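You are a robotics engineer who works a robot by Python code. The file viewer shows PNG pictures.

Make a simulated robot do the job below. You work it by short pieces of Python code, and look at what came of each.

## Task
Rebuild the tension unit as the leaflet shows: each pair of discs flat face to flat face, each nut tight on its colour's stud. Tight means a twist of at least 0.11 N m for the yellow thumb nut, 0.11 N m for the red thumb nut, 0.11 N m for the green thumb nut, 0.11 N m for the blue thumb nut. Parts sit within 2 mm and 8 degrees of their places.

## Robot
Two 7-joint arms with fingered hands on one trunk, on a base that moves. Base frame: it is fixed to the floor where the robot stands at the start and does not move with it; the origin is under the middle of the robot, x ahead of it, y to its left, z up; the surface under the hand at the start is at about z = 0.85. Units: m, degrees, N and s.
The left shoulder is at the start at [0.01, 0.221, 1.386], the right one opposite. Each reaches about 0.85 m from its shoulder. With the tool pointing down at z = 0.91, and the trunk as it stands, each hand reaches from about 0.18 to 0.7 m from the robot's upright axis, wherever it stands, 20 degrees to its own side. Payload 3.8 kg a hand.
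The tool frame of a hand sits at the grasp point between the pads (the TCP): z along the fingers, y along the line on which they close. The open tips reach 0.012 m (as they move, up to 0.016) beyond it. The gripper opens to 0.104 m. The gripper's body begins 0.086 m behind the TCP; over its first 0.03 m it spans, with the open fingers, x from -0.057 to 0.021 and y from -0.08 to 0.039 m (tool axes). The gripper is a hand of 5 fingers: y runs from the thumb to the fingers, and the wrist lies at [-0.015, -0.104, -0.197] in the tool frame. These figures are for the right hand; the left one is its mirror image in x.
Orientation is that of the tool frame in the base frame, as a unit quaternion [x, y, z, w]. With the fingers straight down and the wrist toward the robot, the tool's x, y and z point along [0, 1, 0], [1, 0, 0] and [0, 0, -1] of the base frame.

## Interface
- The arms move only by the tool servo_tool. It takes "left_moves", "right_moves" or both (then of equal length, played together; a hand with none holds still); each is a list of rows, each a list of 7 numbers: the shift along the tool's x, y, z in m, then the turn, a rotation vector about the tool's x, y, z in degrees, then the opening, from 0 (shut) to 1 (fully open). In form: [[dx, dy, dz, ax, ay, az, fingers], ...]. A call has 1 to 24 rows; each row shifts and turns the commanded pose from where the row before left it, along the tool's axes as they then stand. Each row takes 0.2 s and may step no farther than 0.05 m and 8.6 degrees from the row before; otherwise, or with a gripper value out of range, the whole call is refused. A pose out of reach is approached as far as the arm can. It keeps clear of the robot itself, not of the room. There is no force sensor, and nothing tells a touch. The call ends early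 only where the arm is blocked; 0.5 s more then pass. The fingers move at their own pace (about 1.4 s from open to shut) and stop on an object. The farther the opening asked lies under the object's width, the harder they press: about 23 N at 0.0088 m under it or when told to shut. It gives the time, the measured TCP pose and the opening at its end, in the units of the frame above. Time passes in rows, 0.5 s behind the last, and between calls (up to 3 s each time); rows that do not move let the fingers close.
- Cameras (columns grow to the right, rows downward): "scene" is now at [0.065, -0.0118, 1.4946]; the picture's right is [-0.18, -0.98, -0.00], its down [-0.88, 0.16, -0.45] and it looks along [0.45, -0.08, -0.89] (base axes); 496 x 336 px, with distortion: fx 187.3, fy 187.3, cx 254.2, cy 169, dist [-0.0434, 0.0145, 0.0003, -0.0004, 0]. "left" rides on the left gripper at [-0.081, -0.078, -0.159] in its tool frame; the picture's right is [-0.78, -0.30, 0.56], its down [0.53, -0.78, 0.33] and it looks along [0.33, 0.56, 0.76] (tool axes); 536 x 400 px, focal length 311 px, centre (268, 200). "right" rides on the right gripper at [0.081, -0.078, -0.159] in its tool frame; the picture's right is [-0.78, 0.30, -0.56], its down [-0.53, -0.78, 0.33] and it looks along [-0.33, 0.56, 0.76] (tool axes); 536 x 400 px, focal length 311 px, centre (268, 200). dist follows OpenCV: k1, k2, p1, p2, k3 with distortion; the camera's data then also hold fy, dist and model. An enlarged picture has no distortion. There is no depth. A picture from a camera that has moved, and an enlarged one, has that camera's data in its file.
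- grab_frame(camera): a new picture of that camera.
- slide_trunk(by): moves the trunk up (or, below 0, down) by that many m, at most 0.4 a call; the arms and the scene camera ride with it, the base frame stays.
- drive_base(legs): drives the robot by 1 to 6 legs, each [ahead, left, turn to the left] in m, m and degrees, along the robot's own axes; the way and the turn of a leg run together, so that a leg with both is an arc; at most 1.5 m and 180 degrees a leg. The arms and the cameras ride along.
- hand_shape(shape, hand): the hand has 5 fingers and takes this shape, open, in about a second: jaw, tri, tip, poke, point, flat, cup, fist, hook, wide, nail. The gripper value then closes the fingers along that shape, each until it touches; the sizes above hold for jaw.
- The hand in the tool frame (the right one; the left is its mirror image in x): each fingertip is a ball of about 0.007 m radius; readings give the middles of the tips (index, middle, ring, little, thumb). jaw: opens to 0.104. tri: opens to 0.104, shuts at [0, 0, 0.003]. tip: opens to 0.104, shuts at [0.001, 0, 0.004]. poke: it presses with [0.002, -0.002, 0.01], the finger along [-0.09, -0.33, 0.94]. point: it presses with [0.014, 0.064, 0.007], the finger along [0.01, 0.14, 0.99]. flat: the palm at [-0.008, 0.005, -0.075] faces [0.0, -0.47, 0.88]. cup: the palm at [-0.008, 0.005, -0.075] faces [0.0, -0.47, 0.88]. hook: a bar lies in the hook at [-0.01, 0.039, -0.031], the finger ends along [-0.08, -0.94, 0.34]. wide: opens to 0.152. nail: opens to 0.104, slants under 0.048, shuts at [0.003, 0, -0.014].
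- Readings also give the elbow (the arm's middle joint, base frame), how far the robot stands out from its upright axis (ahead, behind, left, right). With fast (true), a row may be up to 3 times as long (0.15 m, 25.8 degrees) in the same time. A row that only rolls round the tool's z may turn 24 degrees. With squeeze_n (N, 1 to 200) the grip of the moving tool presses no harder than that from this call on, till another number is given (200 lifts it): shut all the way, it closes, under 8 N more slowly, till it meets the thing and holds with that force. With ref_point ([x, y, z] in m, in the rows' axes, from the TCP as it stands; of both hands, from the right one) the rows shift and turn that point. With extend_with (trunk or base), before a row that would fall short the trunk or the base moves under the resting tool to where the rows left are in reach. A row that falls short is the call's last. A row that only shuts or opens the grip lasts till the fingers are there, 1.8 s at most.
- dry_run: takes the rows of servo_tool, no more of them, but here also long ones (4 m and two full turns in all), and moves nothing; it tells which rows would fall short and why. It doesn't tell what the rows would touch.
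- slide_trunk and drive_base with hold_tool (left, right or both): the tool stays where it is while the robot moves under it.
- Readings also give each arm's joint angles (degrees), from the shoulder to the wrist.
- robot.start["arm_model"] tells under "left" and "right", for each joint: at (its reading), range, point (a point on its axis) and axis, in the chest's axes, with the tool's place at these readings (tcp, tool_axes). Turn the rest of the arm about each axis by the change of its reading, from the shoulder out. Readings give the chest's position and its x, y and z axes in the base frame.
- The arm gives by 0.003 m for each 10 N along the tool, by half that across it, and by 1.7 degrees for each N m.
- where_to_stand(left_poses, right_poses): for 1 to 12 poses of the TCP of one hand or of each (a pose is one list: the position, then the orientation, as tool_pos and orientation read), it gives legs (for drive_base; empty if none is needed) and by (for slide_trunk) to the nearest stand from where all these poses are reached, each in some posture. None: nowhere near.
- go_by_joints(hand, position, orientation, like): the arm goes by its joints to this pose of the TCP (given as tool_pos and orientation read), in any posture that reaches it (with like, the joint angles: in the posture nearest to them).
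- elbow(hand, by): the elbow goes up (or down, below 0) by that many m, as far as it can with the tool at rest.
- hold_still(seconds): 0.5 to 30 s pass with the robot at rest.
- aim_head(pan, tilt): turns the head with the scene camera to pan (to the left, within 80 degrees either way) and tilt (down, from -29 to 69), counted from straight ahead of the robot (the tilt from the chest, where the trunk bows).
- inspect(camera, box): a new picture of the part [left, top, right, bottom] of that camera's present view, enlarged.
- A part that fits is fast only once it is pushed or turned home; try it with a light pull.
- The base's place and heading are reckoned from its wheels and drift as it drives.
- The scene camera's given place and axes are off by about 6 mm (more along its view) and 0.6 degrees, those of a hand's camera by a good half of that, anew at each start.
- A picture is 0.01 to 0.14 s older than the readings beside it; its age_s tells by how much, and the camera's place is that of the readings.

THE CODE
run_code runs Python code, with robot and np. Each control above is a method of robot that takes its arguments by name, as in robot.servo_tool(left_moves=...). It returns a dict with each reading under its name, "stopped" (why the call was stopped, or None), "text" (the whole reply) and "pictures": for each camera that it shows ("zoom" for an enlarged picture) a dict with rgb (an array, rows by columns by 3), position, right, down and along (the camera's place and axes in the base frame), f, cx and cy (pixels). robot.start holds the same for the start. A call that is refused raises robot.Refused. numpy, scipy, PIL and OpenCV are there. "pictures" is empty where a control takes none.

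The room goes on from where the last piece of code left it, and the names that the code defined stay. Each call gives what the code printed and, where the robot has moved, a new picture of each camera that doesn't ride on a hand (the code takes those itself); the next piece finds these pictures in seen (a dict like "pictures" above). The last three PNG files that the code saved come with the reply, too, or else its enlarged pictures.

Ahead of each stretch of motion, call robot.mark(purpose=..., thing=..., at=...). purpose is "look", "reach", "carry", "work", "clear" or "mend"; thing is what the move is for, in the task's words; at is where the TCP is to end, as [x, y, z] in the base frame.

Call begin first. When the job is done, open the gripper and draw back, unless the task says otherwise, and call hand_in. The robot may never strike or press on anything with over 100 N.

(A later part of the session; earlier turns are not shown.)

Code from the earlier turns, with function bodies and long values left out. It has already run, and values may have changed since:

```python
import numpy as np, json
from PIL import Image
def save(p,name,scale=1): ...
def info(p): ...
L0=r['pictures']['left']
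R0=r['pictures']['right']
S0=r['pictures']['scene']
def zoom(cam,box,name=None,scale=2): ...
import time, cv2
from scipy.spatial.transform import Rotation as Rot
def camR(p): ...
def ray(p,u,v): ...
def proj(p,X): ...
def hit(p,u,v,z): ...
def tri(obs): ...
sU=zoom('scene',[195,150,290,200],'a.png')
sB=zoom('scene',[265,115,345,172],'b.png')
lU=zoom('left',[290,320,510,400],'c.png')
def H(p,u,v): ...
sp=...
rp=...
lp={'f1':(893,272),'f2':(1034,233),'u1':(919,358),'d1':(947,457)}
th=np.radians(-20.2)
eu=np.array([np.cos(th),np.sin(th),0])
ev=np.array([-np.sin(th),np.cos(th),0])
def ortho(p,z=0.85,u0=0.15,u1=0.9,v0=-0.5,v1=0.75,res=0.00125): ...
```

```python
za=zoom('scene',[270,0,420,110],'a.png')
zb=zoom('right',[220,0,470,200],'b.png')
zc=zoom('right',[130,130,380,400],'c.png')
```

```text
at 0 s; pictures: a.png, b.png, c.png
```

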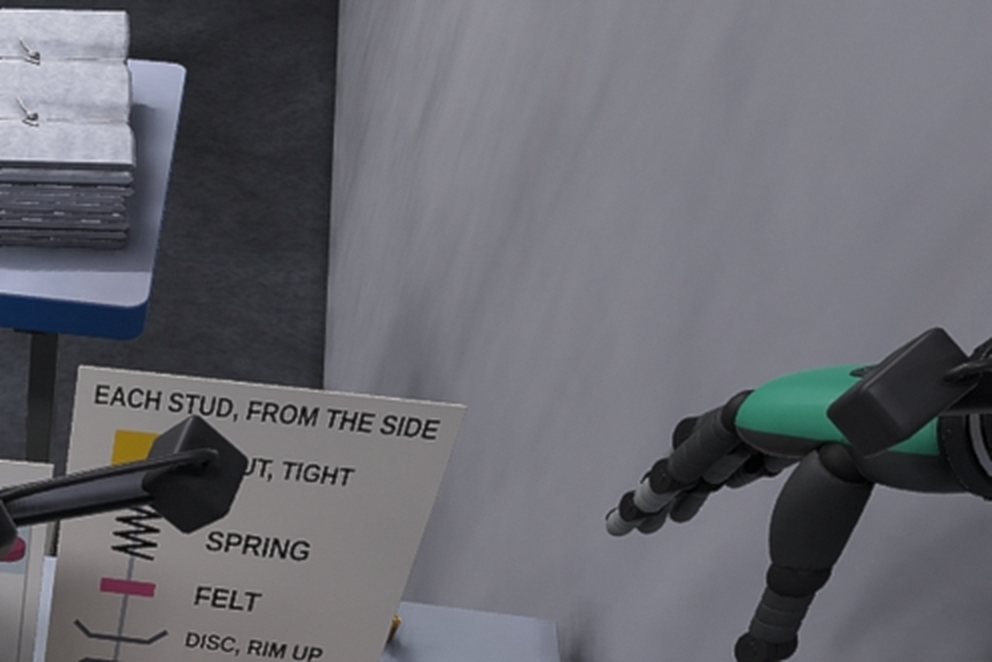

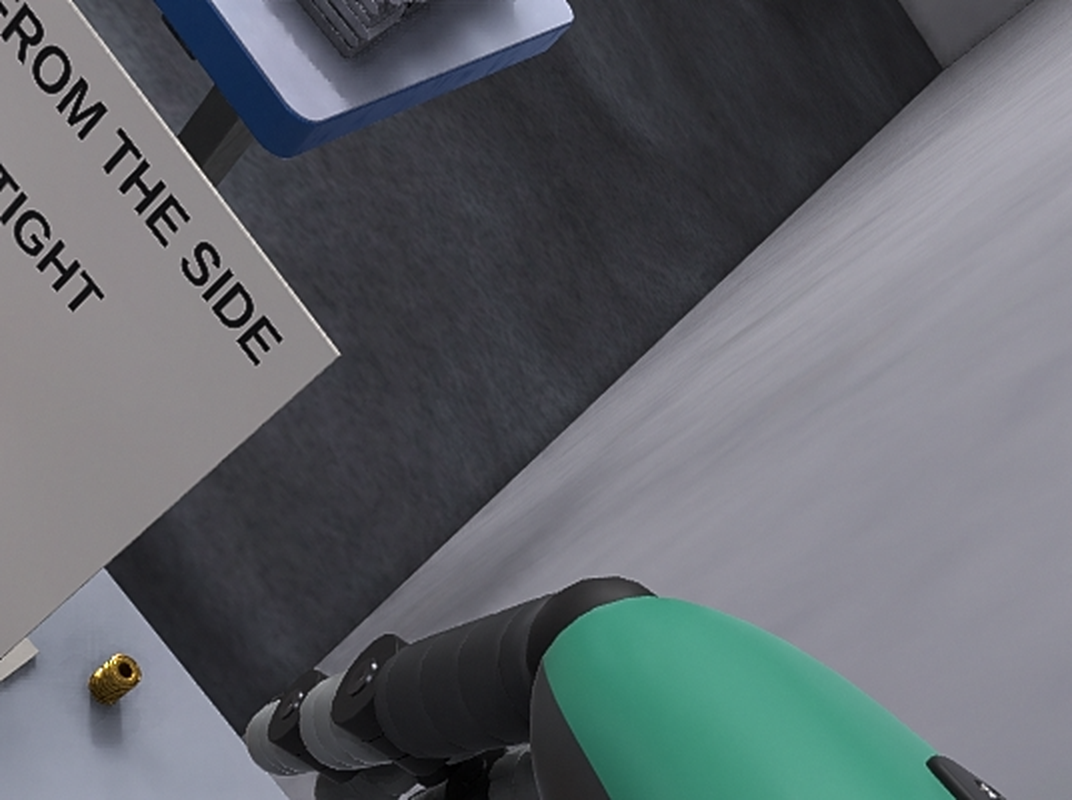

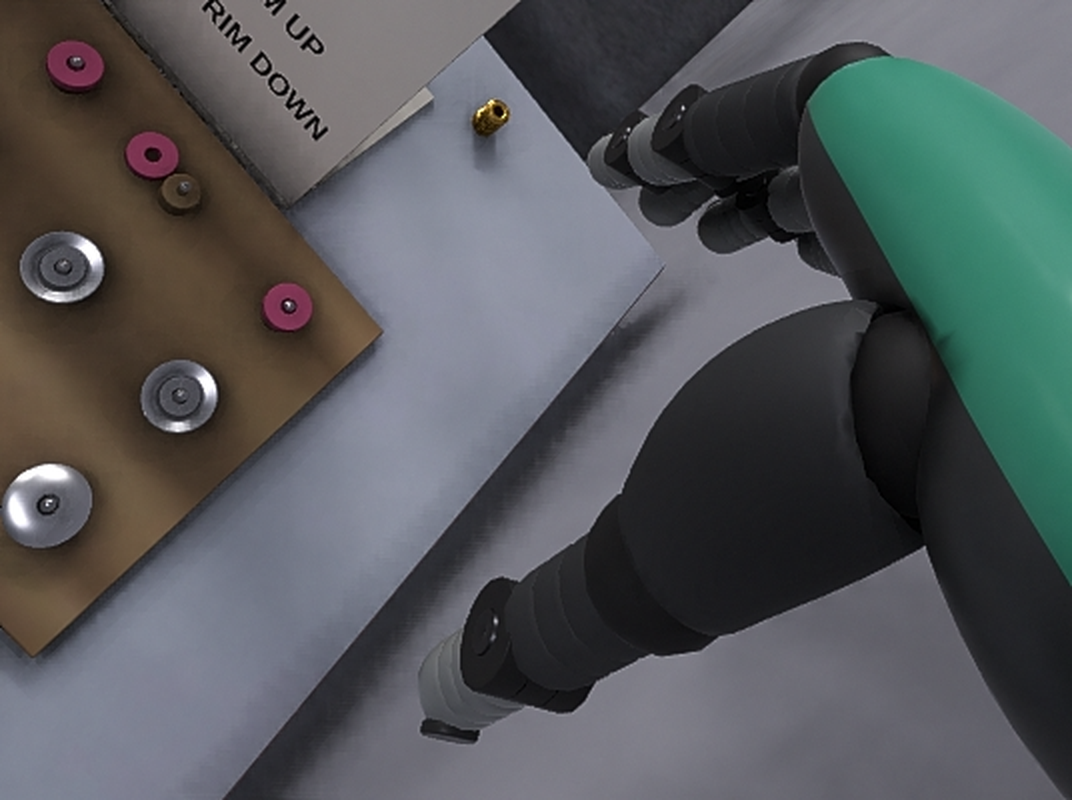

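```python
def uv_(X): return np.round([X@eu,X@ev,X[2]],4)
for uv in [(324,385),(339,5)]:
    X=hit(za,uv[0]/2,uv[1]/2,0); print('wall foot scene',X,uv_(X))
for uv in [(320,665),(600,395),(943,68)]:
    X=hit(zb,uv[0]/2,uv[1]/2,0); print('wall foot right',X,uv_(X))
for uv in [(663,267),(226,798)]:
    X=hit(zc,uv[0]/2,uv[1]/2,0.85); print('table edge',X,uv_(X))
print(uv_(np.array(robot.start['right_elbow'])),uv_(np.array(robot.start['right_tool_pos'])))
```

```text
wall foot scene [ 2.1785 -1.2136  0.    ] [ 2.4635 -0.3867  0.    ]
wall foot scene [ 3.8909 -1.8508  0.    ] [ 4.2906 -0.3935  0.    ]
wall foot right [ 1.5613 -0.9831  0.    ] [ 1.8047 -0.3835  0.    ]
wall foot right [ 2.6817 -1.3897  0.    ] [ 2.9967 -0.3783  0.    ]
wall foot right [ 6.473  -2.7779  0.    ] [ 7.034  -0.3719  0.    ]
table edge [ 0.6386 -0.6213  0.85  ] [ 0.8138 -0.3625  0.85  ]
table edge [ 0.3038 -0.4991  0.85  ] [ 0.4575 -0.3635  0.85  ]
[ 0.168  -0.3161  1.1274] [ 0.5289 -0.2744  1.1225]
at 0 s; pictures: none, as the robot has not moved
```

```python
R_down=np.array([[0,1,0],[1,0,0],[0,0,-1]],float).T
def Rz(d): return Rot.from_euler('z',d,degrees=True).as_matrix()
TH=-20.2
def Ryaw(psi): return Rz(psi)@R_down     # psi: heading of tool y in base frame
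def UV(u,v,z): return u*eu+v*ev+np.array([0,0,z])
CAMOFF={'left':np.array([-0.081,-0.078,-0.159]),'right':np.array([0.081,-0.078,-0.159])}
CAMROT={'left':R_down.T@camR(L0),'right':R_down.T@camR(R0)}
def fakecam(hand,p,R):
    M=R@CAMROT[hand]; return {'position':p+R@CAMOFF[hand],'right':M[:,0],'down':M[:,1],'along':M[:,2],'f':310.8,'cx':268.,'cy':200.}
# hand mask of left camera
mask=np.zeros((400,536),np.uint8)
cv2.fillPoly(mask,[np.array([(0,530),(80,380),(200,360),(340,280),(400,295),(530,345),(530,385),(400,440),(480,510),(530,600),(640,680),(640,745),(540,720),(320,610),(190,800),(0,800)])//2],1)
def blocked(o,X,quad):
    a,b,c,d=quad; n=np.cross(b-a,d-a); t=((a-o)@n)/((X-o)@n); P=o+t[:,None]*(X-o)
    s=(P-a)@(b-a)/((b-a)@(b-a)); w=(P-a)@(d-a)/((d-a)@(d-a))
    return (t>0)&(t<1)&(s>0)&(s<1)&(w>0)&(w<1)
LF1=[UV(0.435,0.05,0.85),UV(0.435,0.47,0.85),UV(0.585,0.47,1.11),UV(0.585,0.05,1.11)]
g=np.array([UV(u,v,0.86) for u in np.arange(0.64,0.81,0.015) for v in np.arange(0.06,0.58,0.015)]+[UV(u,v,0.86) for u in np.arange(0.45,0.64,0.015) for v in np.arange(0.49,0.58,0.015)])
res=[]
for u in (0.45,0.5,0.55,0.6):
  for v in (0.3,0.4,0.5,0.6,0.65):
    for z in (1.18,1.24):
      for ps in (0,-20,-40,-60,-80):
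        c=fakecam('left',UV(u,v,z),Ryaw(TH+ps)); q=proj(c,g)
        ok=(q[:,0]>3)&(q[:,0]<533)&(q[:,1]>3)&(q[:,1]<397)
        qi=np.clip(q.astype(int),0,[535,399]); ok&=mask[qi[:,1],qi[:,0]]==0
        ok&=~blocked(c['position'],g,LF1)
        res.append((round(ok.mean(),2),u,v,z,ps))
res.sort(reverse=True); print(res[:25])
print(robot.dry_run(left_moves=[[0.3,0.1,-0.08,0,0,0,1]])['text'])
```

```text
[(np.float64(0.97), 0.6, 0.65, 1.24, -80), (np.float64(0.96), 0.6, 0.6, 1.24, -80), (np.float64(0.93), 0.6, 0.65, 1.24, -60), (np.float64(0.92), 0.6, 0.6, 1.24, -60), (np.float64(0.91), 0.6, 0.65, 1.18, -80), (np.float64(0.91), 0.6, 0.5, 1.24, -80), (np.float64(0.9), 0.6, 0.6, 1.24, -40), (np.float64(0.89), 0.6, 0.5, 1.24, -40), (np.float64(0.88), 0.6, 0.65, 1.18, -60), (np.float64(0.88), 0.6, 0.6, 1.18, -80), (np.float64(0.88), 0.6, 0.5, 1.24, -60), (np.float64(0.87), 0.6, 0.65, 1.24, -40), (np.float64(0.86), 0.6, 0.6, 1.18, -60), (np.float64(0.84), 0.6, 0.5, 1.24, -20), (np.float64(0.83), 0.55, 0.65, 1.24, -80), (np.float64(0.82), 0.55, 0.65, 1.24, -60), (np.float64(0.8), 0.55, 0.65, 1.24, -40), (np.float64(0.8), 0.55, 0.6, 1.24, -60), (np.float64(0.8), 0.55, 0.6, 1.24, -80), (np.float64(0.79), 0.6, 0.6, 1.18, -40), (np.float64(0.79), 0.6, 0.5, 1.18, -80), (np.float64(0.78), 0.6, 0.5, 1.18, -20), (np.float64(0.78), 0.55, 0.65, 1.18, -60), (np.float64(0.78), 0.55, 0.6, 1.24, -40), (np.float64(0.77), 0.6, 0.6, 1.24, -20)]
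every row is in reach
left fingertips at the last pose, as now bent (base frame): [[0.585, 0.24, 1.18], [0.586, 0.257, 1.179], [0.587, 0.274, 1.183], [0.584, 0.289, 1.202], [0.468, 0.246, 1.181]]
at 0 s; pictures: scene
```

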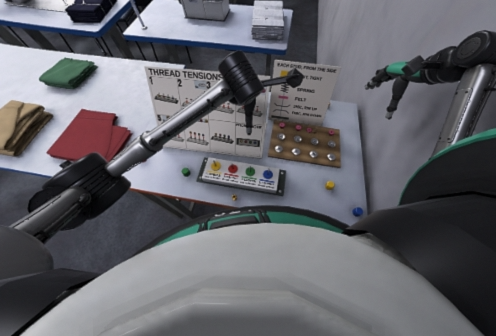

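```python
CMD={h:{'p':np.array(robot.start[h+'_tool_pos'],float),'R':Ryaw(0),'g':1.0} for h in('left','right')}
for h in CMD: CMD[h]['p']=(CMD[h]['p']+np.array(robot.start['chest position'])+np.array(robot.start['arm_model'][h]['tcp']))/2
LOG=[]; LAST=dict(robot.start)
def rows_from(hand,poses):
    p,R=CMD[hand]['p'],CMD[hand]['R']; rows=[]
    for p2,R2,g in poses:
        rows.append([float(x) for x in (*(R.T@(p2-p)),*Rot.from_matrix(R.T@R2).as_rotvec(degrees=True),min(1,max(0,g)))]); p,R=p2,R2
    return rows
def path(hand,wps,vmax=0.04,amax=7.5,blend=0.03,ease=True,nmin=1,start=None):
    """wps: list of (p,R,g); corners are rounded; speed eases in and out"""
    c=start or CMD[hand]; P=[c['p']]+[np.array(w[0],float) for w in wps]; Rs=[c['R']]+[w[1] for w in wps]; G=[c['g']]+[w[2] for w in wps]
    cost=[max(np.linalg.norm(P[i+1]-P[i])/vmax,np.degrees(Rot.from_matrix(Rs[i].T@Rs[i+1]).magnitude())/amax,1e-6) for i in range(len(wps))]
    S=np.r_[0,np.cumsum(cost)]
    def at(s):
        s=min(max(s,0),S[-1]); i=min(np.searchsorted(S,s,side='right')-1,len(wps)-1); t=(s-S[i])/cost[i]
        return P[i]+t*(P[i+1]-P[i]),Rs[i]@Rot.from_rotvec(t*Rot.from_matrix(Rs[i].T@Rs[i+1]).as_rotvec()).as_matrix(),G[i]+t*(G[i+1]-G[i])
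    n=max(nmin,int(np.ceil(S[-1]+(1.6 if ease and S[-1]>1 else 0)-1e-6)))
    w=np.ones(n)
    if ease and n>=3:
        w[0]=0.5; w[-1]=0.35
        if n>=5: w[1]=0.85; w[-2]=0.7
    ss=np.cumsum(w)/w.sum()*S[-1]; out=[]
    for s in ss:
        p,R,g=at(s); b=min(blend/vmax,s,S[-1]-s)
        if b>0 and len(wps)>1: p=np.mean([at(s+k*b)[0] for k in np.linspace(-1,1,9)],0)
        out.append((p,R,g))
    return out
def meas(r,hand): return np.array(r[hand+'_tool_pos']),Rot.from_quat(r[hand+'_orientation']).as_matrix()
def report(r,hand):
    p,R=meas(r,hand); c=CMD[hand]
    print(hand,'t',r['time_s'],'stop',r['stopped'],'uvz',uv_(p),'err mm',np.round(1000*(uv_(p)-uv_(c['p'])),1),'rot',np.round(Rot.from_matrix(R@c['R'].T).as_rotvec(degrees=True),2),'w',r[hand+'_gripper_width'],'elbow',uv_(np.array(r[hand+'_elbow'])),'q',r[hand+'_joint angles'])
def play(quiet=False,**kw):
    global LAST
    hs={h:list(kw.pop(h)) for h in('left','right') if h in kw}
    n=max(len(v) for v in hs.values())
    for h in hs: hs[h]+=[hs[h][-1]]*(n-len(hs[h]))
    for i in range(0,n,24):
        a={h+'_moves':rows_from(h,hs[h][i:i+24]) for h in hs}
        r=robot.servo_tool(**a,**kw); LAST=r
        for h in hs:
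            p,R,g=hs[h][i:i+24][-1]; CMD[h]={'p':p.copy(),'R':R.copy(),'g':g}
        LOG.append(({h:dict(CMD[h]) for h in CMD},{k:v for k,v in r.items() if k!='pictures'}))
        if r['stopped']: print('STOPPED',r['text']); break
    if not quiet:
        for h in hs: report(r,h)
    return r
def dry(hand,poses):
    t=robot.dry_run(**{hand+'_moves':rows_from(hand,poses[:24])})['text']; print(t); return t
pl=path('left',[(UV(0.44,0.25,1.19),Ryaw(TH),1),(UV(0.59,0.52,1.24),Ryaw(TH-40),1)],vmax=0.045,blend=0.08)
print(len(pl)); t=dry('left',pl)
if 'every row is in reach' in t:
    robot.mark(purpose='look',thing='black springs behind the leaflet',at=pl[-1][0].tolist())
    r=play(left=pl); print(r['text']); print(r['pictures'].keys())
    L1=robot.grab_frame(camera='left')['pictures']['left']; save(L1,'a.png',2)
    S1=robot.grab_frame(camera='scene')['pictures']['scene']; save(S1,'b.png',2.5)
```

```text
13
left hand would fall short: row 11, 12, 13 (row 11: the arm is stretched; short by 0.03 m and 4.0 degrees; no clear posture reaches the last pose from here; it does with the base 0.2 m ahead and 0.0 to the left; with extend_with the robot looks for a place from which the rows are in reach)
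left fingertips at the last pose, as now bent (base frame): [[0.757, 0.23, 1.238], [0.772, 0.238, 1.237], [0.787, 0.245, 1.241], [0.799, 0.255, 1.26], [0.704, 0.335, 1.239]]
at 0 s; pictures: scene
```

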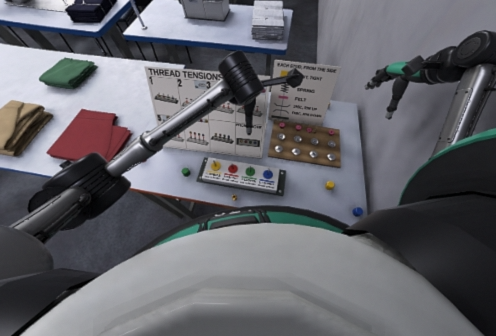

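```python
AM=robot.start['arm_model']
def rodr(a,t):
    K=np.array([[0,-a[2],a[1]],[a[2],0,-a[0]],[-a[1],a[0],0]]); return np.eye(3)+np.sin(t)*K+(1-np.cos(t))*K@K
_A={h:(np.array(AM[h]['at']),np.array(AM[h]['point']),np.array([np.array(a)/np.linalg.norm(a) for a in AM[h]['axis']]),np.array(AM[h]['tcp']),np.array(AM[h]['tool_axes']).T,np.array(AM[h]['range'])) for h in AM}
def chest(r=None):
    r=r or LAST; return np.array(r['chest position']),np.array(r['chest axes']).T
def fk(h,q,ch=None,full=False):
    at,pt,ax,tcp,TA,rg=_A[h]; cp,cR=ch or chest(); R=cR.copy(); t=cp.copy(); pts=[];axs=[]
    for i in range(7):
        pts.append(R@pt[i]+t); axs.append(R@ax[i])
        M=rodr(ax[i],np.radians(q[i]-at[i])); t=t+R@(pt[i]-M@pt[i]); R=R@M
    return (R@tcp+t,R@TA,np.array(pts),np.array(axs)) if full else (R@tcp+t,R@TA)
def ik(h,p,R,q0,ch=None,it=60,margin=3):
    q=np.array(q0,float); rg=_A[h][5]
    for k in range(it):
        pp,RR,pts,axs=fk(h,q,ch,True)
        e=np.r_[p-pp,0.2*Rot.from_matrix(R@RR.T).as_rotvec()]
        if np.linalg.norm(e)<2e-4: break
        J=np.vstack([np.cross(axs,pp-pts).T,0.2*axs.T])
        for _ in range(2):
            dq=J.T@np.linalg.solve(J@J.T+2e-4*np.eye(6),e); dq=np.degrees(dq); 
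            bad=((q+dq<rg[:,0]+margin)&(dq<0))|((q+dq>rg[:,1]-margin)&(dq>0))
            if not bad.any(): break
            J[:,bad]=0
        dq*=min(1,15/(np.abs(dq).max()+1e-9)); q=np.clip(q+dq,rg[:,0]+margin,rg[:,1]-margin)
    return q,np.linalg.norm(e),pts
qL=np.array(robot.start['left_joint angles'])
out=[]
for u in (0.48,0.52,0.56):
  for v in (0.45,0.55,0.62):
    for z in (1.17,1.23):
      for ps in (0,-20,-40,-60):
       for tx,ty in ((0,0),(15,0),(0,-15),(0,15),(-15,0)):
        R=Ryaw(TH+ps)@Rot.from_rotvec([tx,ty,0],degrees=True).as_matrix()
        c=fakecam('left',UV(u,v,z),R); q=proj(c,g)
        ok=(q[:,0]>3)&(q[:,0]<533)&(q[:,1]>3)&(q[:,1]<397)
        qi=np.clip(q.astype(int),0,[535,399]); ok&=mask[qi[:,1],qi[:,0]]==0
        ok&=~blocked(c['position'],g,LF1)
        if ok.mean()>0.6:
            qq,e,pts=ik('left',UV(u,v,z),R,qL,margin=8)
            if e<1e-3 and qq[3]>25: out.append((round(float(ok.mean()),2),u,v,z,ps,tx,ty,np.round(qq).tolist()))
out.sort(reverse=True)
for o in out[:15]: print(o)
```

```text
(0.75, 0.52, 0.45, 1.23, 0, 15, 0, [79.0, 22.0, -43.0, 44.0, 54.0, -88.0, -9.0])
(0.7, 0.56, 0.45, 1.23, 0, 0, -15, [77.0, 23.0, -36.0, 38.0, 66.0, -74.0, -13.0])
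(0.7, 0.56, 0.45, 1.23, -20, 0, 0, [80.0, 21.0, -42.0, 36.0, 69.0, -75.0, -36.0])
(0.64, 0.56, 0.45, 1.23, 0, 0, 0, [74.0, 25.0, -41.0, 52.0, 55.0, -74.0, -7.0])
(0.64, 0.48, 0.55, 1.23, 0, 0, -15, [73.0, 35.0, -31.0, 42.0, 71.0, -81.0, -22.0])
(0.63, 0.52, 0.45, 1.23, -20, 15, 0, [84.0, 19.0, -45.0, 33.0, 62.0, -88.0, -33.0])
(0.62, 0.52, 0.45, 1.23, 0, 0, -15, [68.0, 32.0, -35.0, 58.0, 68.0, -78.0, -5.0])
(0.61, 0.56, 0.45, 1.17, 0, 0, -15, [71.0, 23.0, -38.0, 38.0, 68.0, -69.0, -15.0])
at 0 s; pictures: none, as the robot has not moved
```

```python
Rt=Ryaw(TH-3)@Rot.from_rotvec([15,0,0],degrees=True).as_matrix()
pl=path('left',[(UV(0.44,0.24,1.19),Ryaw(-9),1),(UV(0.52,0.46,1.23),Rt,1)],vmax=0.045,blend=0.08)
print(len(pl)); t=dry('left',pl)
if 'every row is in reach' in t:
    robot.mark(purpose='look',thing='black springs behind the leaflet',at=pl[-1][0].tolist())
    r=play(left=pl); print(r['text']); print(r['pictures'].keys())
    L1=robot.grab_frame(camera='left')['pictures']['left']; save(L1,'a.png',2); L1r=r; print(info(L1))
    S1=robot.grab_frame(camera='scene')['pictures']['scene']; save(S1,'b.png',2.5); print(info(S1))
```

```text
11
every row is in reach
left fingertips at the last pose, as now bent (base frame): [[0.695, 0.224, 1.213], [0.703, 0.24, 1.211], [0.711, 0.255, 1.215], [0.719, 0.268, 1.234], [0.594, 0.274, 1.244]]
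left t 2.8 stop None uvz [0.5212 0.461  1.2302] err mm [1.2 1.  0.2] rot [-0.38 -0.08 -0.12] w 0.1038 elbow [0.1675 0.384  1.3657] q [80.8, 20.1, -41.4, 38.2, 53.4, -87.3, -15.4]
time_s: 2.8
left_tool_pos: [0.6483, 0.2527, 1.2302]
left_orientation: [0.829, 0.545, -0.073, -0.106]
left_gripper_width: 0.1038
left_shape: jaw
left_fingertips: [[-0.0058, 0.0583, 0.0028], [0.0104, 0.0588, 0.0044], [0.0284, 0.06, -0.0004], [0.0426, 0.0567, -0.0183], [0.0, -0.059, 0.0018]]
left_joint angles: [80.8, 20.1, -41.4, 38.2, 53.4, -87.3, -15.4]
left_elbow: [0.2898, 0.3025, 1.3657]
right_tool_pos: [0.4015, -0.44, 1.1222]
right_orientation: [0.707, 0.707, 0.0, 0.0]
right_gripper_width: 0.1033
right_shape: jaw
right_fingertips: [[0.0055, 0.0575, 0.003], [-0.011, 0.0585, 0.0039], [-0.0275, 0.0591, 0.0001], [-0.0434, 0.0569, -0.019], [-0.0008, -0.059, 0.0021]]
right_joint angles: [3.5, 23.6, 32.6, 116.7, 35.5, -95.1, -15.2]
right_elbow: [0.0485, -0.3547, 1.1274]
left joints allow a turn about the tool's z of: [10.0, -80.0]
trunk travel left (down, up): [-0.456, 0.0]
robot x, y, heading: [-0.0038, 0.0016, 0.1]
stands out: [0.733, 0.336, 0.373, 0.503]
chest position: [-0.0301, 0.0002, 1.3854]
chest axes: [[1.0, 0.0, -0.0001], [0.0, 1.0, -0.0001], [0.0001, 0.0001, 1.0]]
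head pan, tilt: [-10.2, 62.9]
dict_keys([])
{'position': [0.5842, 0.1936, 1.4026], 'right': [-0.7024, -0.5458, -0.4568], 'down': [-0.5571, 0.8211, -0.1243], 'along': [0.4428, 0.1672, -0.8809], 'f': 310.8, 'cx': 268.0, 'cy': 200.0, 'age_s': 0.034, 'rgb': (400, 536, 3)}
{'position': [0.0648, -0.0116, 1.4944], 'right': [-0.1778, -0.9841, 0.0001], 'down': [-0.8763, 0.1583, -0.455], 'along': [0.4477, -0.081, -0.8905], 'f': 187.3, 'cx': 254.2, 'cy': 169.0, 'fy': 187.3, 'dist': [-0.0434, 0.0145, 0.0003, -0.0004, 0.0], 'model': 'radial', 'age_s': 0.044, 'rgb': (336, 496, 3)}
at 3 s; pictures: scene, a.png, b.png
```

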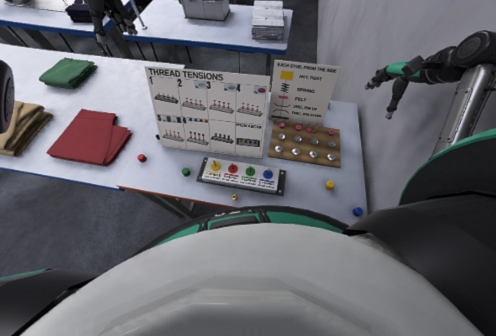

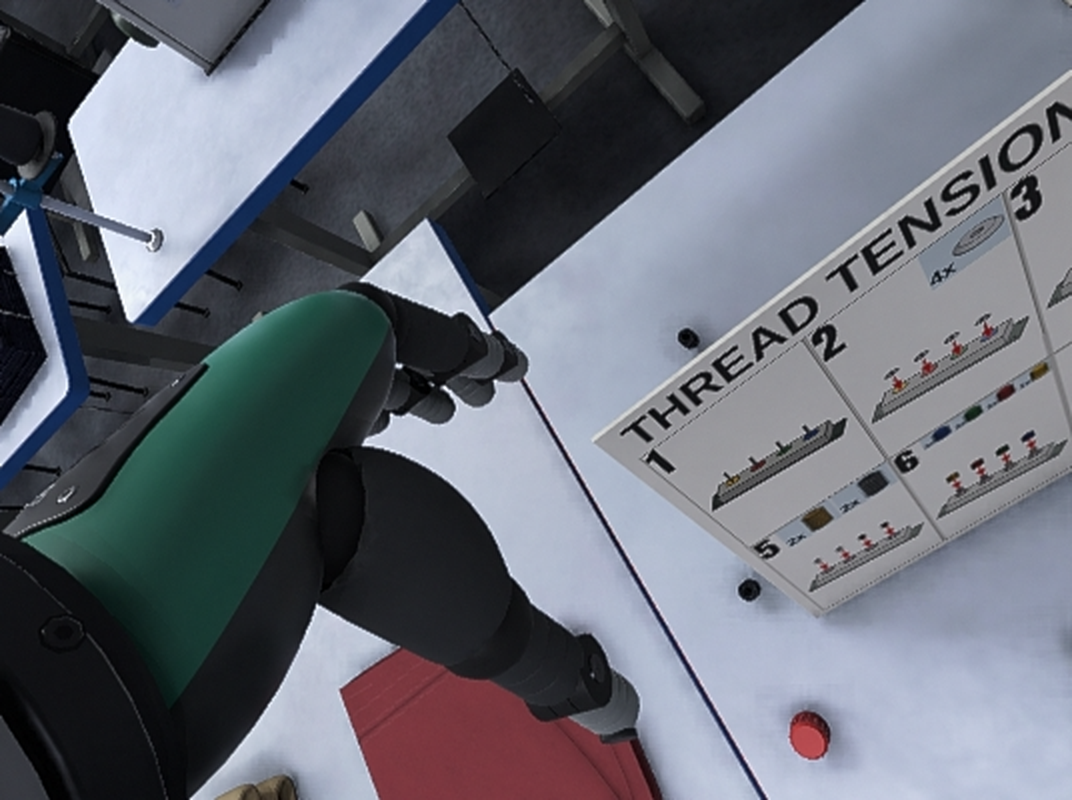

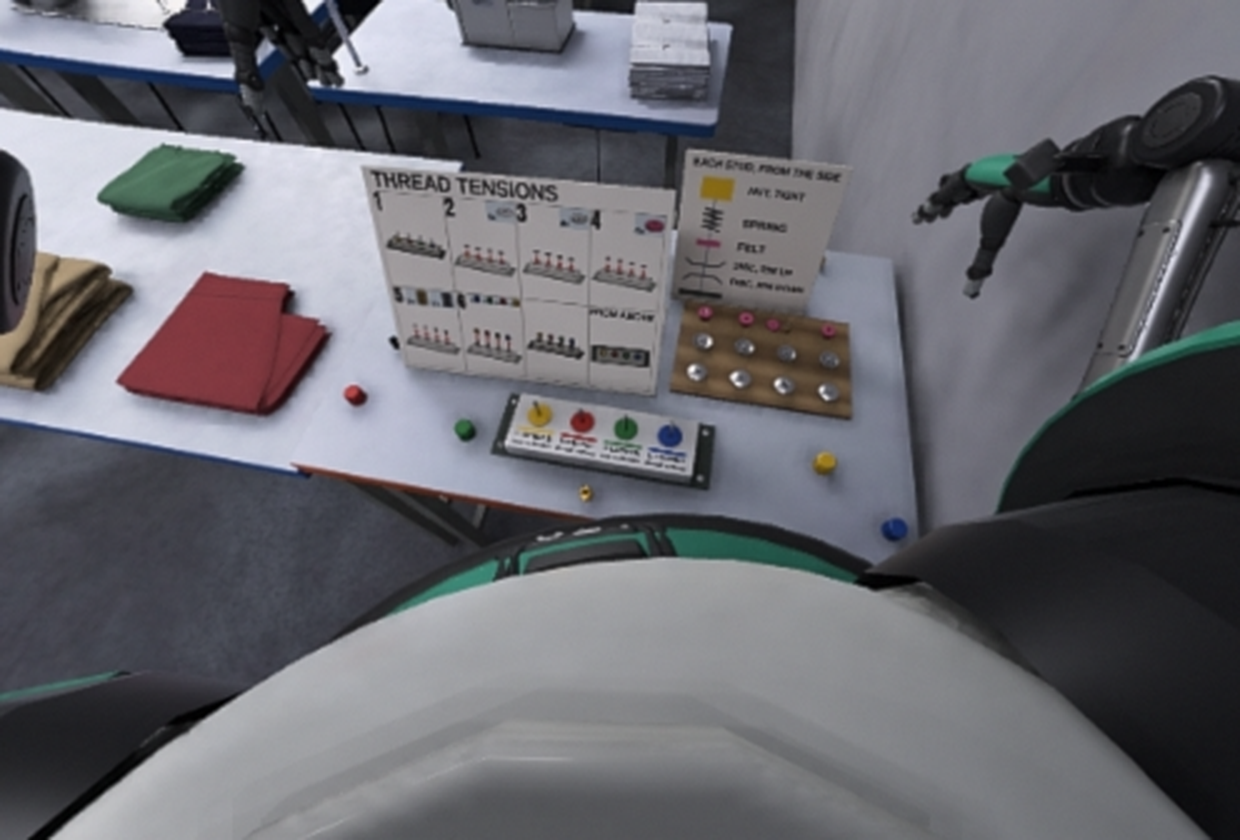

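```python
za=zoom('scene',[140,60,275,160],'a.png')
zb=zoom('left',[290,130,480,320],'b.png')
zc=zoom('scene',[100,170,220,230],'c.png')
for n,(u,v) in {'bk1':(749,590),'bk2':(688,339),'red':(810,735)}.items(): print(n,uv_(hit(L1,u/2,v/2,0.865)),hit(L1,u/2,v/2,0.865))
for n,(u,v) in {'botL':(820,614),'corner':(490,315),'seam':(766,798)}.items(): print(n,uv_(hit(L1,u/2,v/2,0.85)))
X,e=tri([H(L1,593,440),H(L0,81,375),(S1,361/2.5,167/2.5)]); print('topL',uv_(X),e)
X,e=tri([H(L1,820,614),(S1,404/2.5,366/2.5)]); print('botL',uv_(X),e)
```

```text
bk1 [0.4565 0.4974 0.865 ] [0.6001 0.3091 0.865 ]
bk2 [0.6579 0.421  0.865 ] [0.7628 0.1679 0.865 ]
red [0.3485 0.5185 0.865 ] [0.5061 0.3663 0.865 ]
botL [0.4156 0.4635 0.85  ]
corner [0.8163 0.5742 0.85  ]
seam [0.3187 0.5795 0.85  ]
topL [0.5647 0.4673 1.1136] [2.89, 1.38, 3.03]
botL [0.4186 0.4598 0.862 ] [2.4, 2.4]
at 3 s; pictures: a.png, b.png, c.png
```

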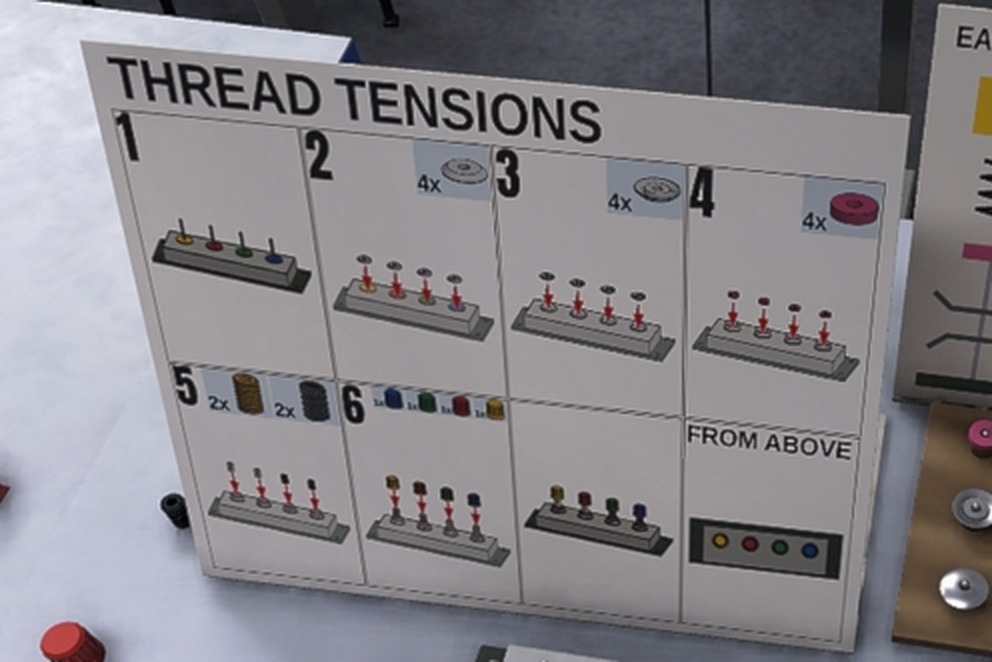

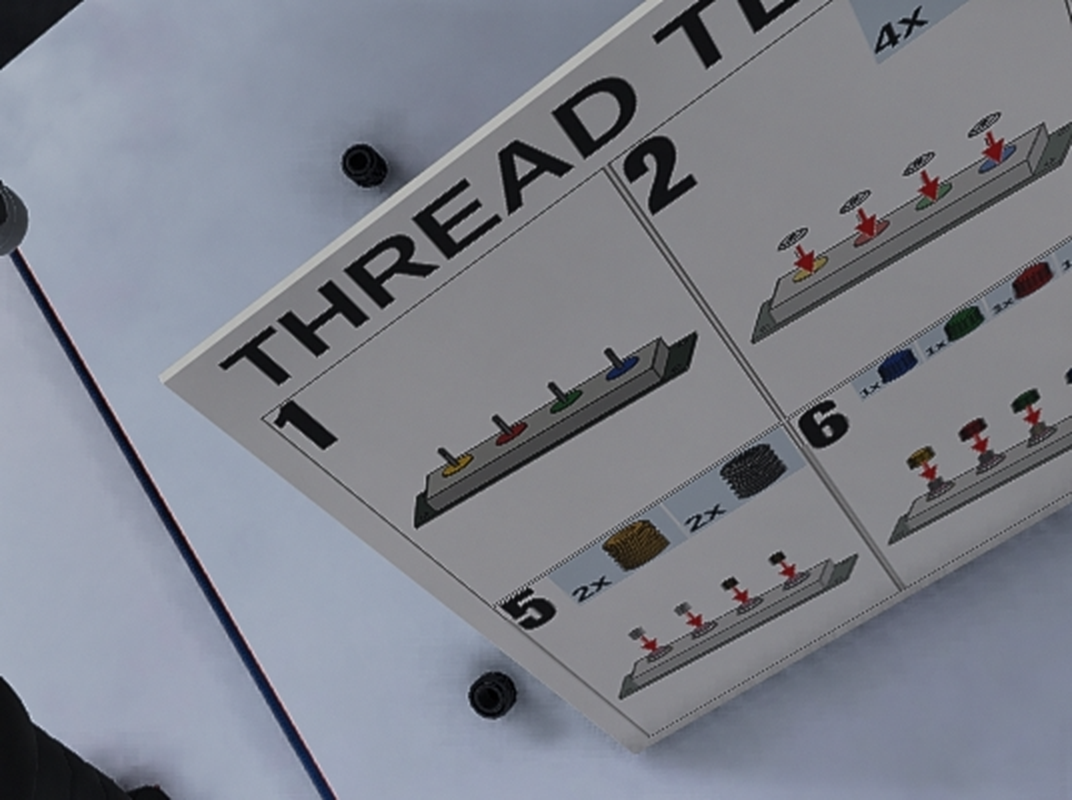

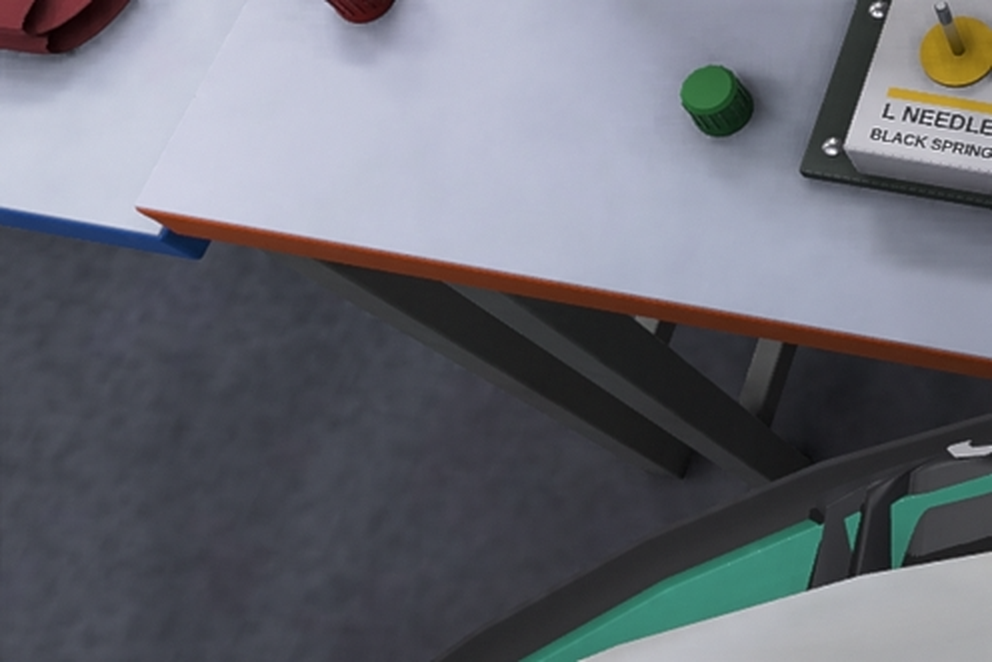

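```python
za=zoom('left',[395,235,470,305],'a.png')
zb=zoom('scene',[205,118,240,145],'b.png')
zc2=zoom('scene',[158,112,195,145],'c.png')
for uv in [(683,477),(772,480),(812,460),(137,208),(990,358)]:
    print(uv,uv_(hit(zc,uv[0]/2,uv[1]/2,0)),uv_(hit(zc,uv[0]/2,uv[1]/2,0.85)))
def pose7(p,R): return [float(x) for x in (*p,*Rot.from_matrix(R).as_quat())]
for ps in (-60,-90,-110):
    r=robot.where_to_stand(left_poses=[pose7(UV(0.658,0.421,0.865),Ryaw(TH+ps))]); print(ps,r['text'])
for ps in (0,45):
    r=robot.where_to_stand(right_poses=[pose7(UV(0.78,-0.22,0.865),Ryaw(TH+ps))]); print(ps,r['text'])
```

```text
(683, 477) [0.2811 0.6316 0.    ] [0.1581 0.2789 0.85  ]
(772, 480) [ 0.2935  0.5444 -0.    ] [0.1634 0.2413 0.85  ]
(812, 460) [0.319  0.5117 0.    ] [0.1744 0.2272 0.85  ]
(137, 208) [0.4515 1.3056 0.    ] [0.2316 0.5695 0.85  ]
(990, 358) [0.4498 0.3648 0.    ] [0.2308 0.1638 0.85  ]
-60 legs: [[0.15, 0.0, 0.0], [0.0, 0.0, -15.0]]
by: -0.3
-90 legs: [[0.15, 0.075, 0.0], [0.0, 0.0, -30.0]]
by: -0.3
-110 legs: [[0.15, 0.075, 0.0], [0.0, 0.0, -30.0]]
by: -0.3
0 legs: [[0.075, 0.0, 0.0]]
by: -0.3
45 legs: [[0.075, 0.0, 0.0], [0.0, 0.0, 15.0]]
by: -0.3
at 3 s; pictures: scene, a.png, b.png, c.png
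```

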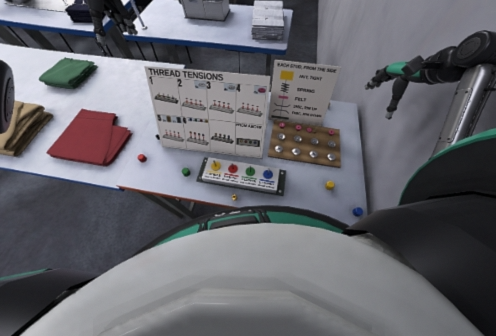

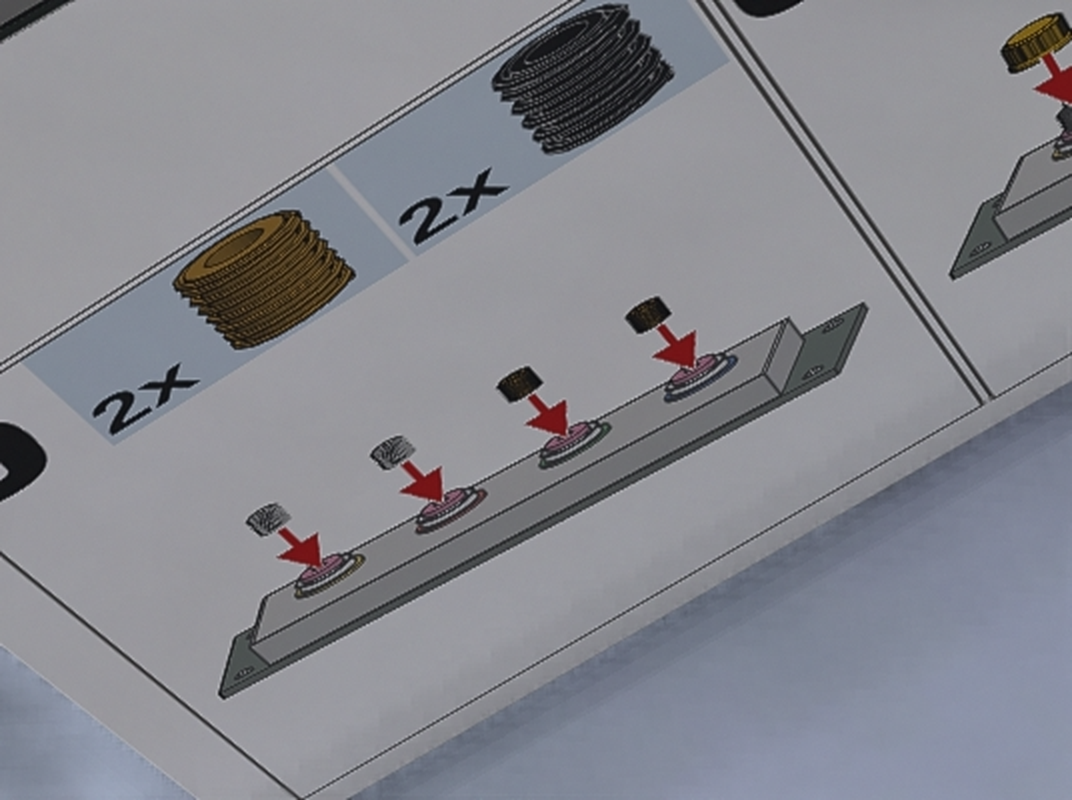

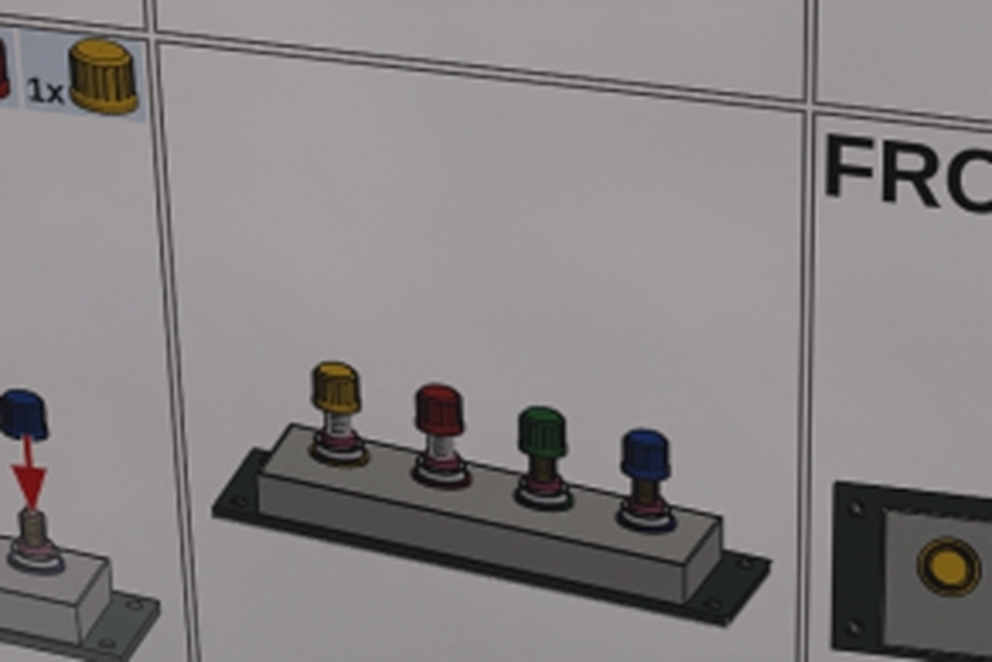

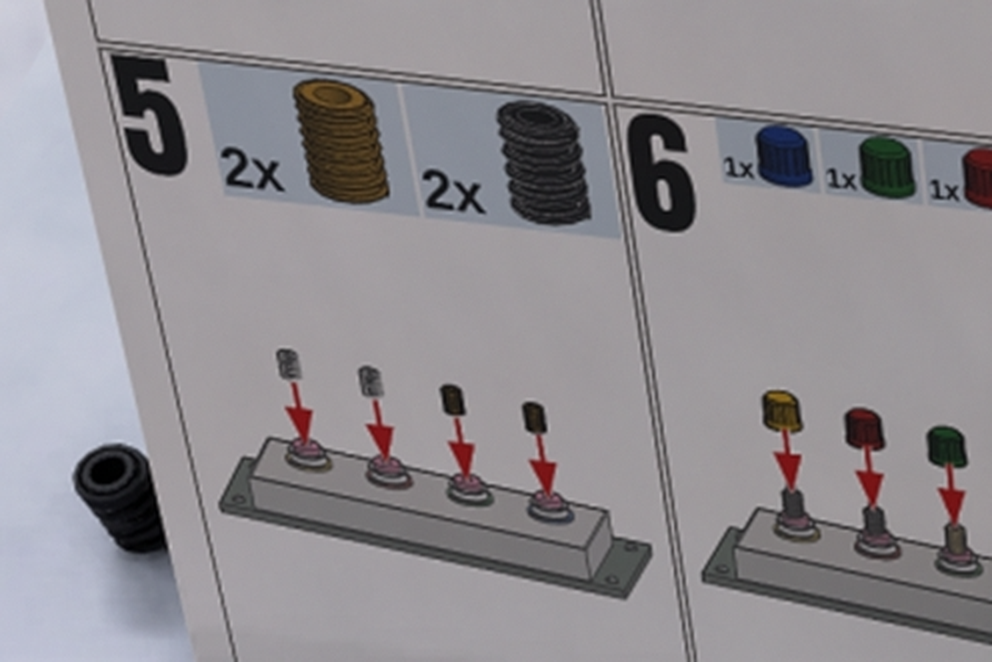

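```python
def sim(h,poses,q0=None,ch=None):
    q=np.array(q0 if q0 is not None else LAST[h+'_joint angles']); out=[]
    for p,R,*_ in poses:
        q,e,pts=ik(h,p,R,q,ch); out.append((q.copy(),e,pts))
    return out
o=sim('left',pl,q0=qL); print(np.round(o[-1][0],1))
for ps in (-20,0,20,40):
    R=Ryaw(TH+ps); q=None; st=CMD['right']
    print('yaw rel table',ps)
    for n,(u,v,z) in [('d1',(.48,-.01,.89)),('Y',(.36,.21,.92)),('d2',(.48,-.085,.89)),('R',(.36,.145,.92)),('d4',(.48,-.23,.89)),('B',(.36,.02,.92)),('f4',(.605,-.23,.88)),('ynut',(.365,-.22,.87)),('bnut',(.285,-.315,.87))]:
        pp=path('right',[(UV(u,v,z),R,1)],start=st); st={'p':pp[-1][0],'R':R,'g':1}
        o=sim('right',pp,q); q=o[-1][0]
        print('  ',n,'elbow',uv_(o[-1][2][3]),'wrist',uv_(o[-1][2][5]),np.round(q),round(o[-1][1],4))
```

```text
[ 80.6  20.9 -42.8  39.5  54.4 -87.3 -14.6]
yaw rel table -20
   d1 elbow [ 0.0787 -0.1275  1.1024] wrist [0.3767 0.0116 1.0872] [ -2. -14.  -5.  93. -41. -66.  49.] 0.0
   Y elbow [ 0.1178 -0.0668  1.1283] wrist [0.2567 0.2316 1.1172] [ 12. -20. -41.  71. -43. -89.  84.] 0.0
   d2 elbow [ 0.1188 -0.2676  1.1012] wrist [ 0.3767 -0.0634  1.0872] [ -4.  16. -17. 101. -19. -74.  63.] 0.0
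   R elbow [ 0.0986 -0.1219  1.1042] wrist [0.2567 0.1666 1.1172] [  4. -11. -41.  88. -42. -90.  78.] 0.0
   d4 elbow [ 0.0898 -0.3617  1.1383] wrist [ 0.3767 -0.2084  1.0872] [-18.  31.  -2. 107.  -3. -64.  59.] 0.0
   B elbow [ 0.064  -0.2244  1.0937] wrist [0.2567 0.0416 1.1172] [-10.   6. -34. 111. -36. -88.  72.] 0.0
   f4 elbow [ 0.1923 -0.3065  1.1324] wrist [ 0.5017 -0.2084  1.0772] [  8.  28.  -6.  78.   1. -58.  49.] 0.0
   ynut elbow [-0.008  -0.364   1.1582] wrist [ 0.2617 -0.1984  1.0672] [-38.  24.  -1. 120. -16. -59.  66.] 0.0
   bnut elbow [-0.0947 -0.3731  1.2274] wrist [ 0.1817 -0.2933  1.0672] [-61.  18.  15. 124. -12. -41.  60.] 0.0001
yaw rel table 0
   d1 elbow [ 0.0728 -0.1543  1.0967] wrist [ 0.3756 -0.025   1.0872] [ -5. -10.  -3.  98. -25. -59.  26.] 0.0
   Y elbow [ 0.0821 -0.0849  1.1175] wrist [0.2556 0.195  1.1172] [  3. -19. -36.  81. -45. -75.  60.] 0.0
   d2 elbow [ 0.0919 -0.2669  1.0992] wrist [ 0.3756 -0.1     1.0872] [ -9.  13.  -9. 104. -10. -62.  36.] 0.0
   R elbow [ 0.0577 -0.1328  1.1023] wrist [0.2556 0.13   1.1172] [ -5. -12. -34.  96. -42. -75.  54.] 0.0
   d4 elbow [ 0.0707 -0.3591  1.1371] wrist [ 0.3756 -0.245   1.0872] [-22.  28.   6. 107.  11. -52.  29.] 0.0
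   B elbow [ 0.0176 -0.222   1.1008] wrist [0.2556 0.005  1.1172] [-19.   1. -25. 116. -33. -71.  46.] 0.0
   f4 elbow [ 0.1821 -0.3101  1.1298] wrist [ 0.5006 -0.245   1.0772] [  5.  27.   1.  78.  16. -50.  18.] 0.0
   ynut elbow [-0.0376 -0.3416  1.1576] wrist [ 0.2606 -0.235   1.0672] [-42.  16.   8. 119.   0. -45.  30.] 0.0
   bnut elbow [-0.1026 -0.3679  1.2311] wrist [ 0.1806 -0.33    1.0672] [-62.  16.  21. 122.  16. -29.  20.] 0.0
yaw rel table 20
   d1 elbow [ 0.0826 -0.1853  1.0928] wrist [ 0.387  -0.0598  1.0872] [ -5.  -3.  -2.  99.  -5. -57.   2.] 0.0
   Y elbow [ 0.0584 -0.0946  1.1147] wrist [0.267  0.1602 1.1172] [ -3. -20. -30.  88. -38. -63.  33.] 0.0
   d2 elbow [ 0.0874 -0.271   1.1   ] wrist [ 0.387  -0.1348  1.0872] [-10.  13.  -2. 104.   8. -56.   7.] 0.0
   R elbow [ 0.0341 -0.1373  1.1045] wrist [0.267  0.0952 1.1172] [-10. -13. -27. 101. -32. -63.  26.] 0.0
   d4 elbow [ 0.0723 -0.3619  1.1388] wrist [ 0.387  -0.2798  1.0872] [-22.  28.  11. 104.  33. -49.  -4.] 0.0
   B elbow [-0.0005 -0.2215  1.1056] wrist [ 0.267  -0.0298  1.1172] [-23.  -1. -17. 119. -18. -61.  17.] 0.0
   f4 elbow [ 0.1895 -0.3142  1.1345] wrist [ 0.512  -0.2798  1.0772] [  7.  28.   5.  74.  36. -48. -15.] 0.0
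   ynut elbow [-0.0348 -0.3464  1.1591] wrist [ 0.272  -0.2698  1.0672] [-41.  17.  14. 117.  26. -42.  -6.] 0.0
   bnut elbow [-0.088  -0.3895  1.2387] wrist [ 0.192  -0.3648  1.0673] [-63.  21.  24. 118.  51. -27. -23.] 0.0001
yaw rel table 40
   d1 elbow [ 0.1052 -0.2141  1.0931] wrist [ 0.4096 -0.0886  1.0872] [ -3.   3.  -2.  97.  15. -59. -20.] 0.0
   Y elbow [ 0.0536 -0.0982  1.1138] wrist [0.2896 0.1314 1.1172] [ -4. -20. -24.  92. -22. -59.   3.] 0.0
   d2 elbow [ 0.097  -0.2664  1.0992] wrist [ 0.4096 -0.1636  1.0872] [ -8.  12.   3. 101.  27. -59. -24.] 0.0
   R elbow [ 0.0337 -0.1404  1.1039] wrist [0.2897 0.0664 1.1172] [-11. -13. -22. 103. -15. -60.  -3.] 0.0
   d4 elbow [ 0.0849 -0.3446  1.1282] wrist [ 0.4096 -0.3086  1.0872] [-17.  25.  17.  98.  50. -57. -38.] 0.0
   B elbow [ 0.006  -0.2254  1.104 ] wrist [ 0.2896 -0.0586  1.1172] [-22.  -0. -11. 119.   2. -61. -11.] 0.0
   f4 elbow [ 0.2114 -0.3027  1.1398] wrist [ 0.5346 -0.3086  1.0772] [ 12.  27.  10.  65.  51. -57. -49.] 0.0
   ynut elbow [-0.0227 -0.3359  1.1469] wrist [ 0.2946 -0.2986  1.0672] [-37.  15.  20. 113.  48. -50. -41.] 0.0
   bnut elbow [-0.0821 -0.366   1.2073] wrist [ 0.2146 -0.3936  1.0672] [-55.  16.  31. 113.  71. -45. -62.] 0.0
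at 3 s; pictures: none, as the robot has not moved
```

```python
PICS=[]; STAND=0
def snap(cam,box=None,name=None,scale=2,tag=''):
    r=robot.grab_frame(camera=cam) if box is None else robot.inspect(camera=cam,box=[int(round(b)) for b in box])
    p=r['pictures'][cam if box is None else 'zoom']
    p['cam']=cam; p['stand']=STAND; p['tag']=tag; p['rd']={k:v for k,v in LAST.items() if k not in('pictures','text')}; p['cmd']={h:dict(CMD[h]) for h in CMD}; p['pose_id']=len(LOG)
    PICS.append(p)
    if name: save(p,name,scale)
    return p
Lbk1=snap('left',[345,270,412,320],tag='bk1'); Lbk2=snap('left',[310,145,377,195],tag='bk2')
def base_pose(r=None): return np.array((r or LAST)['robot x, y, heading'],float)
def after_base(r,b0):
    global LAST,STAND
    LAST=r; b1=base_pose(r); M=Rz(b1[2]-b0[2]); STAND+=1
    for h in CMD:
        CMD[h]['p']=M@(CMD[h]['p']-np.r_[b0[:2],0])+np.r_[b1[:2],0]; CMD[h]['R']=M@CMD[h]['R']
    LOG.append(({h:dict(CMD[h]) for h in CMD},{k:v for k,v in r.items() if k!='pictures'}))
    for h in CMD: report(r,h)
b0=base_pose()
robot.mark(purpose='reach',thing='discs (stand clear of the wall)',at=(CMD['right']['p']+0.15*ev).tolist())
r=robot.drive_base(legs=[[0.052,0.141,0]]); print(r['text']); after_base(r,b0)
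r=robot.hand_shape(shape='tri',hand='right'); LAST=r; print(r['right_fingertips'],r['right_gripper_width'])
Ra=snap('right',None,'a.png'); Sa=snap('scene',None,'b.png',2.5)
```

```text
time_s: 4.7
left_tool_pos: [0.6989, 0.3958, 1.2286]
left_orientation: [0.828, 0.545, -0.074, -0.107]
left_gripper_width: 0.1038
left_shape: jaw
left_fingertips: [[-0.0058, 0.0583, 0.0028], [0.0104, 0.0588, 0.0044], [0.0284, 0.06, -0.0004], [0.0426, 0.0567, -0.0183], [0.0, -0.059, 0.0018]]
left_joint angles: [80.6, 20.2, -41.5, 38.5, 53.3, -87.3, -15.2]
left_elbow: [0.3404, 0.444, 1.3614]
right_tool_pos: [0.4536, -0.2954, 1.123]
right_orientation: [0.706, 0.708, -0.001, 0.0]
right_gripper_width: 0.1033
right_shape: jaw
right_fingertips: [[0.0055, 0.0575, 0.003], [-0.011, 0.0585, 0.0039], [-0.0275, 0.0591, 0.0001], [-0.0434, 0.0569, -0.019], [-0.0008, -0.059, 0.0021]]
right_joint angles: [3.6, 23.7, 32.6, 116.7, 35.5, -95.2, -15.1]
right_elbow: [0.102, -0.2114, 1.1269]
trunk travel left (down, up): [-0.456, 0.0]
robot x, y, heading: [0.0525, 0.1382, -0.0]
stands out: [0.734, 0.354, 0.376, 0.5]
chest position: [0.0219, 0.1434, 1.3853]
chest axes: [[1.0, 0.0015, -0.0011], [-0.0015, 1.0, -0.002], [0.0011, 0.002, 1.0]]
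head pan, tilt: [-10.2, 62.9]
left t 4.7 stop None uvz [0.5192 0.6128 1.2286] err mm [-7.3  6.1 -1.4] rot [-0.33  0.09  0.05] w 0.1038 elbow [0.1662 0.5342 1.3614] q [80.6, 20.2, -41.5, 38.5, 53.3, -87.3, -15.2]
right t 4.7 stop None uvz [ 0.5277 -0.1206  1.123 ] err mm [-6.5  7.   0.6] rot [-0.08  0.08  0.26] w 0.1033 elbow [ 0.1687 -0.1632  1.1269] q [3.6, 23.7, 32.6, 116.7, 35.5, -95.2, -15.1]
[[0.0098, 0.0579, 0.0025], [-0.0087, 0.059, 0.0039], [-0.0249, -0.0067, -0.0503], [-0.0376, -0.0097, -0.0554], [-0.0008, -0.059, 0.0021]] 0.102
at 6 s; pictures: scene, a.png, b.png
```

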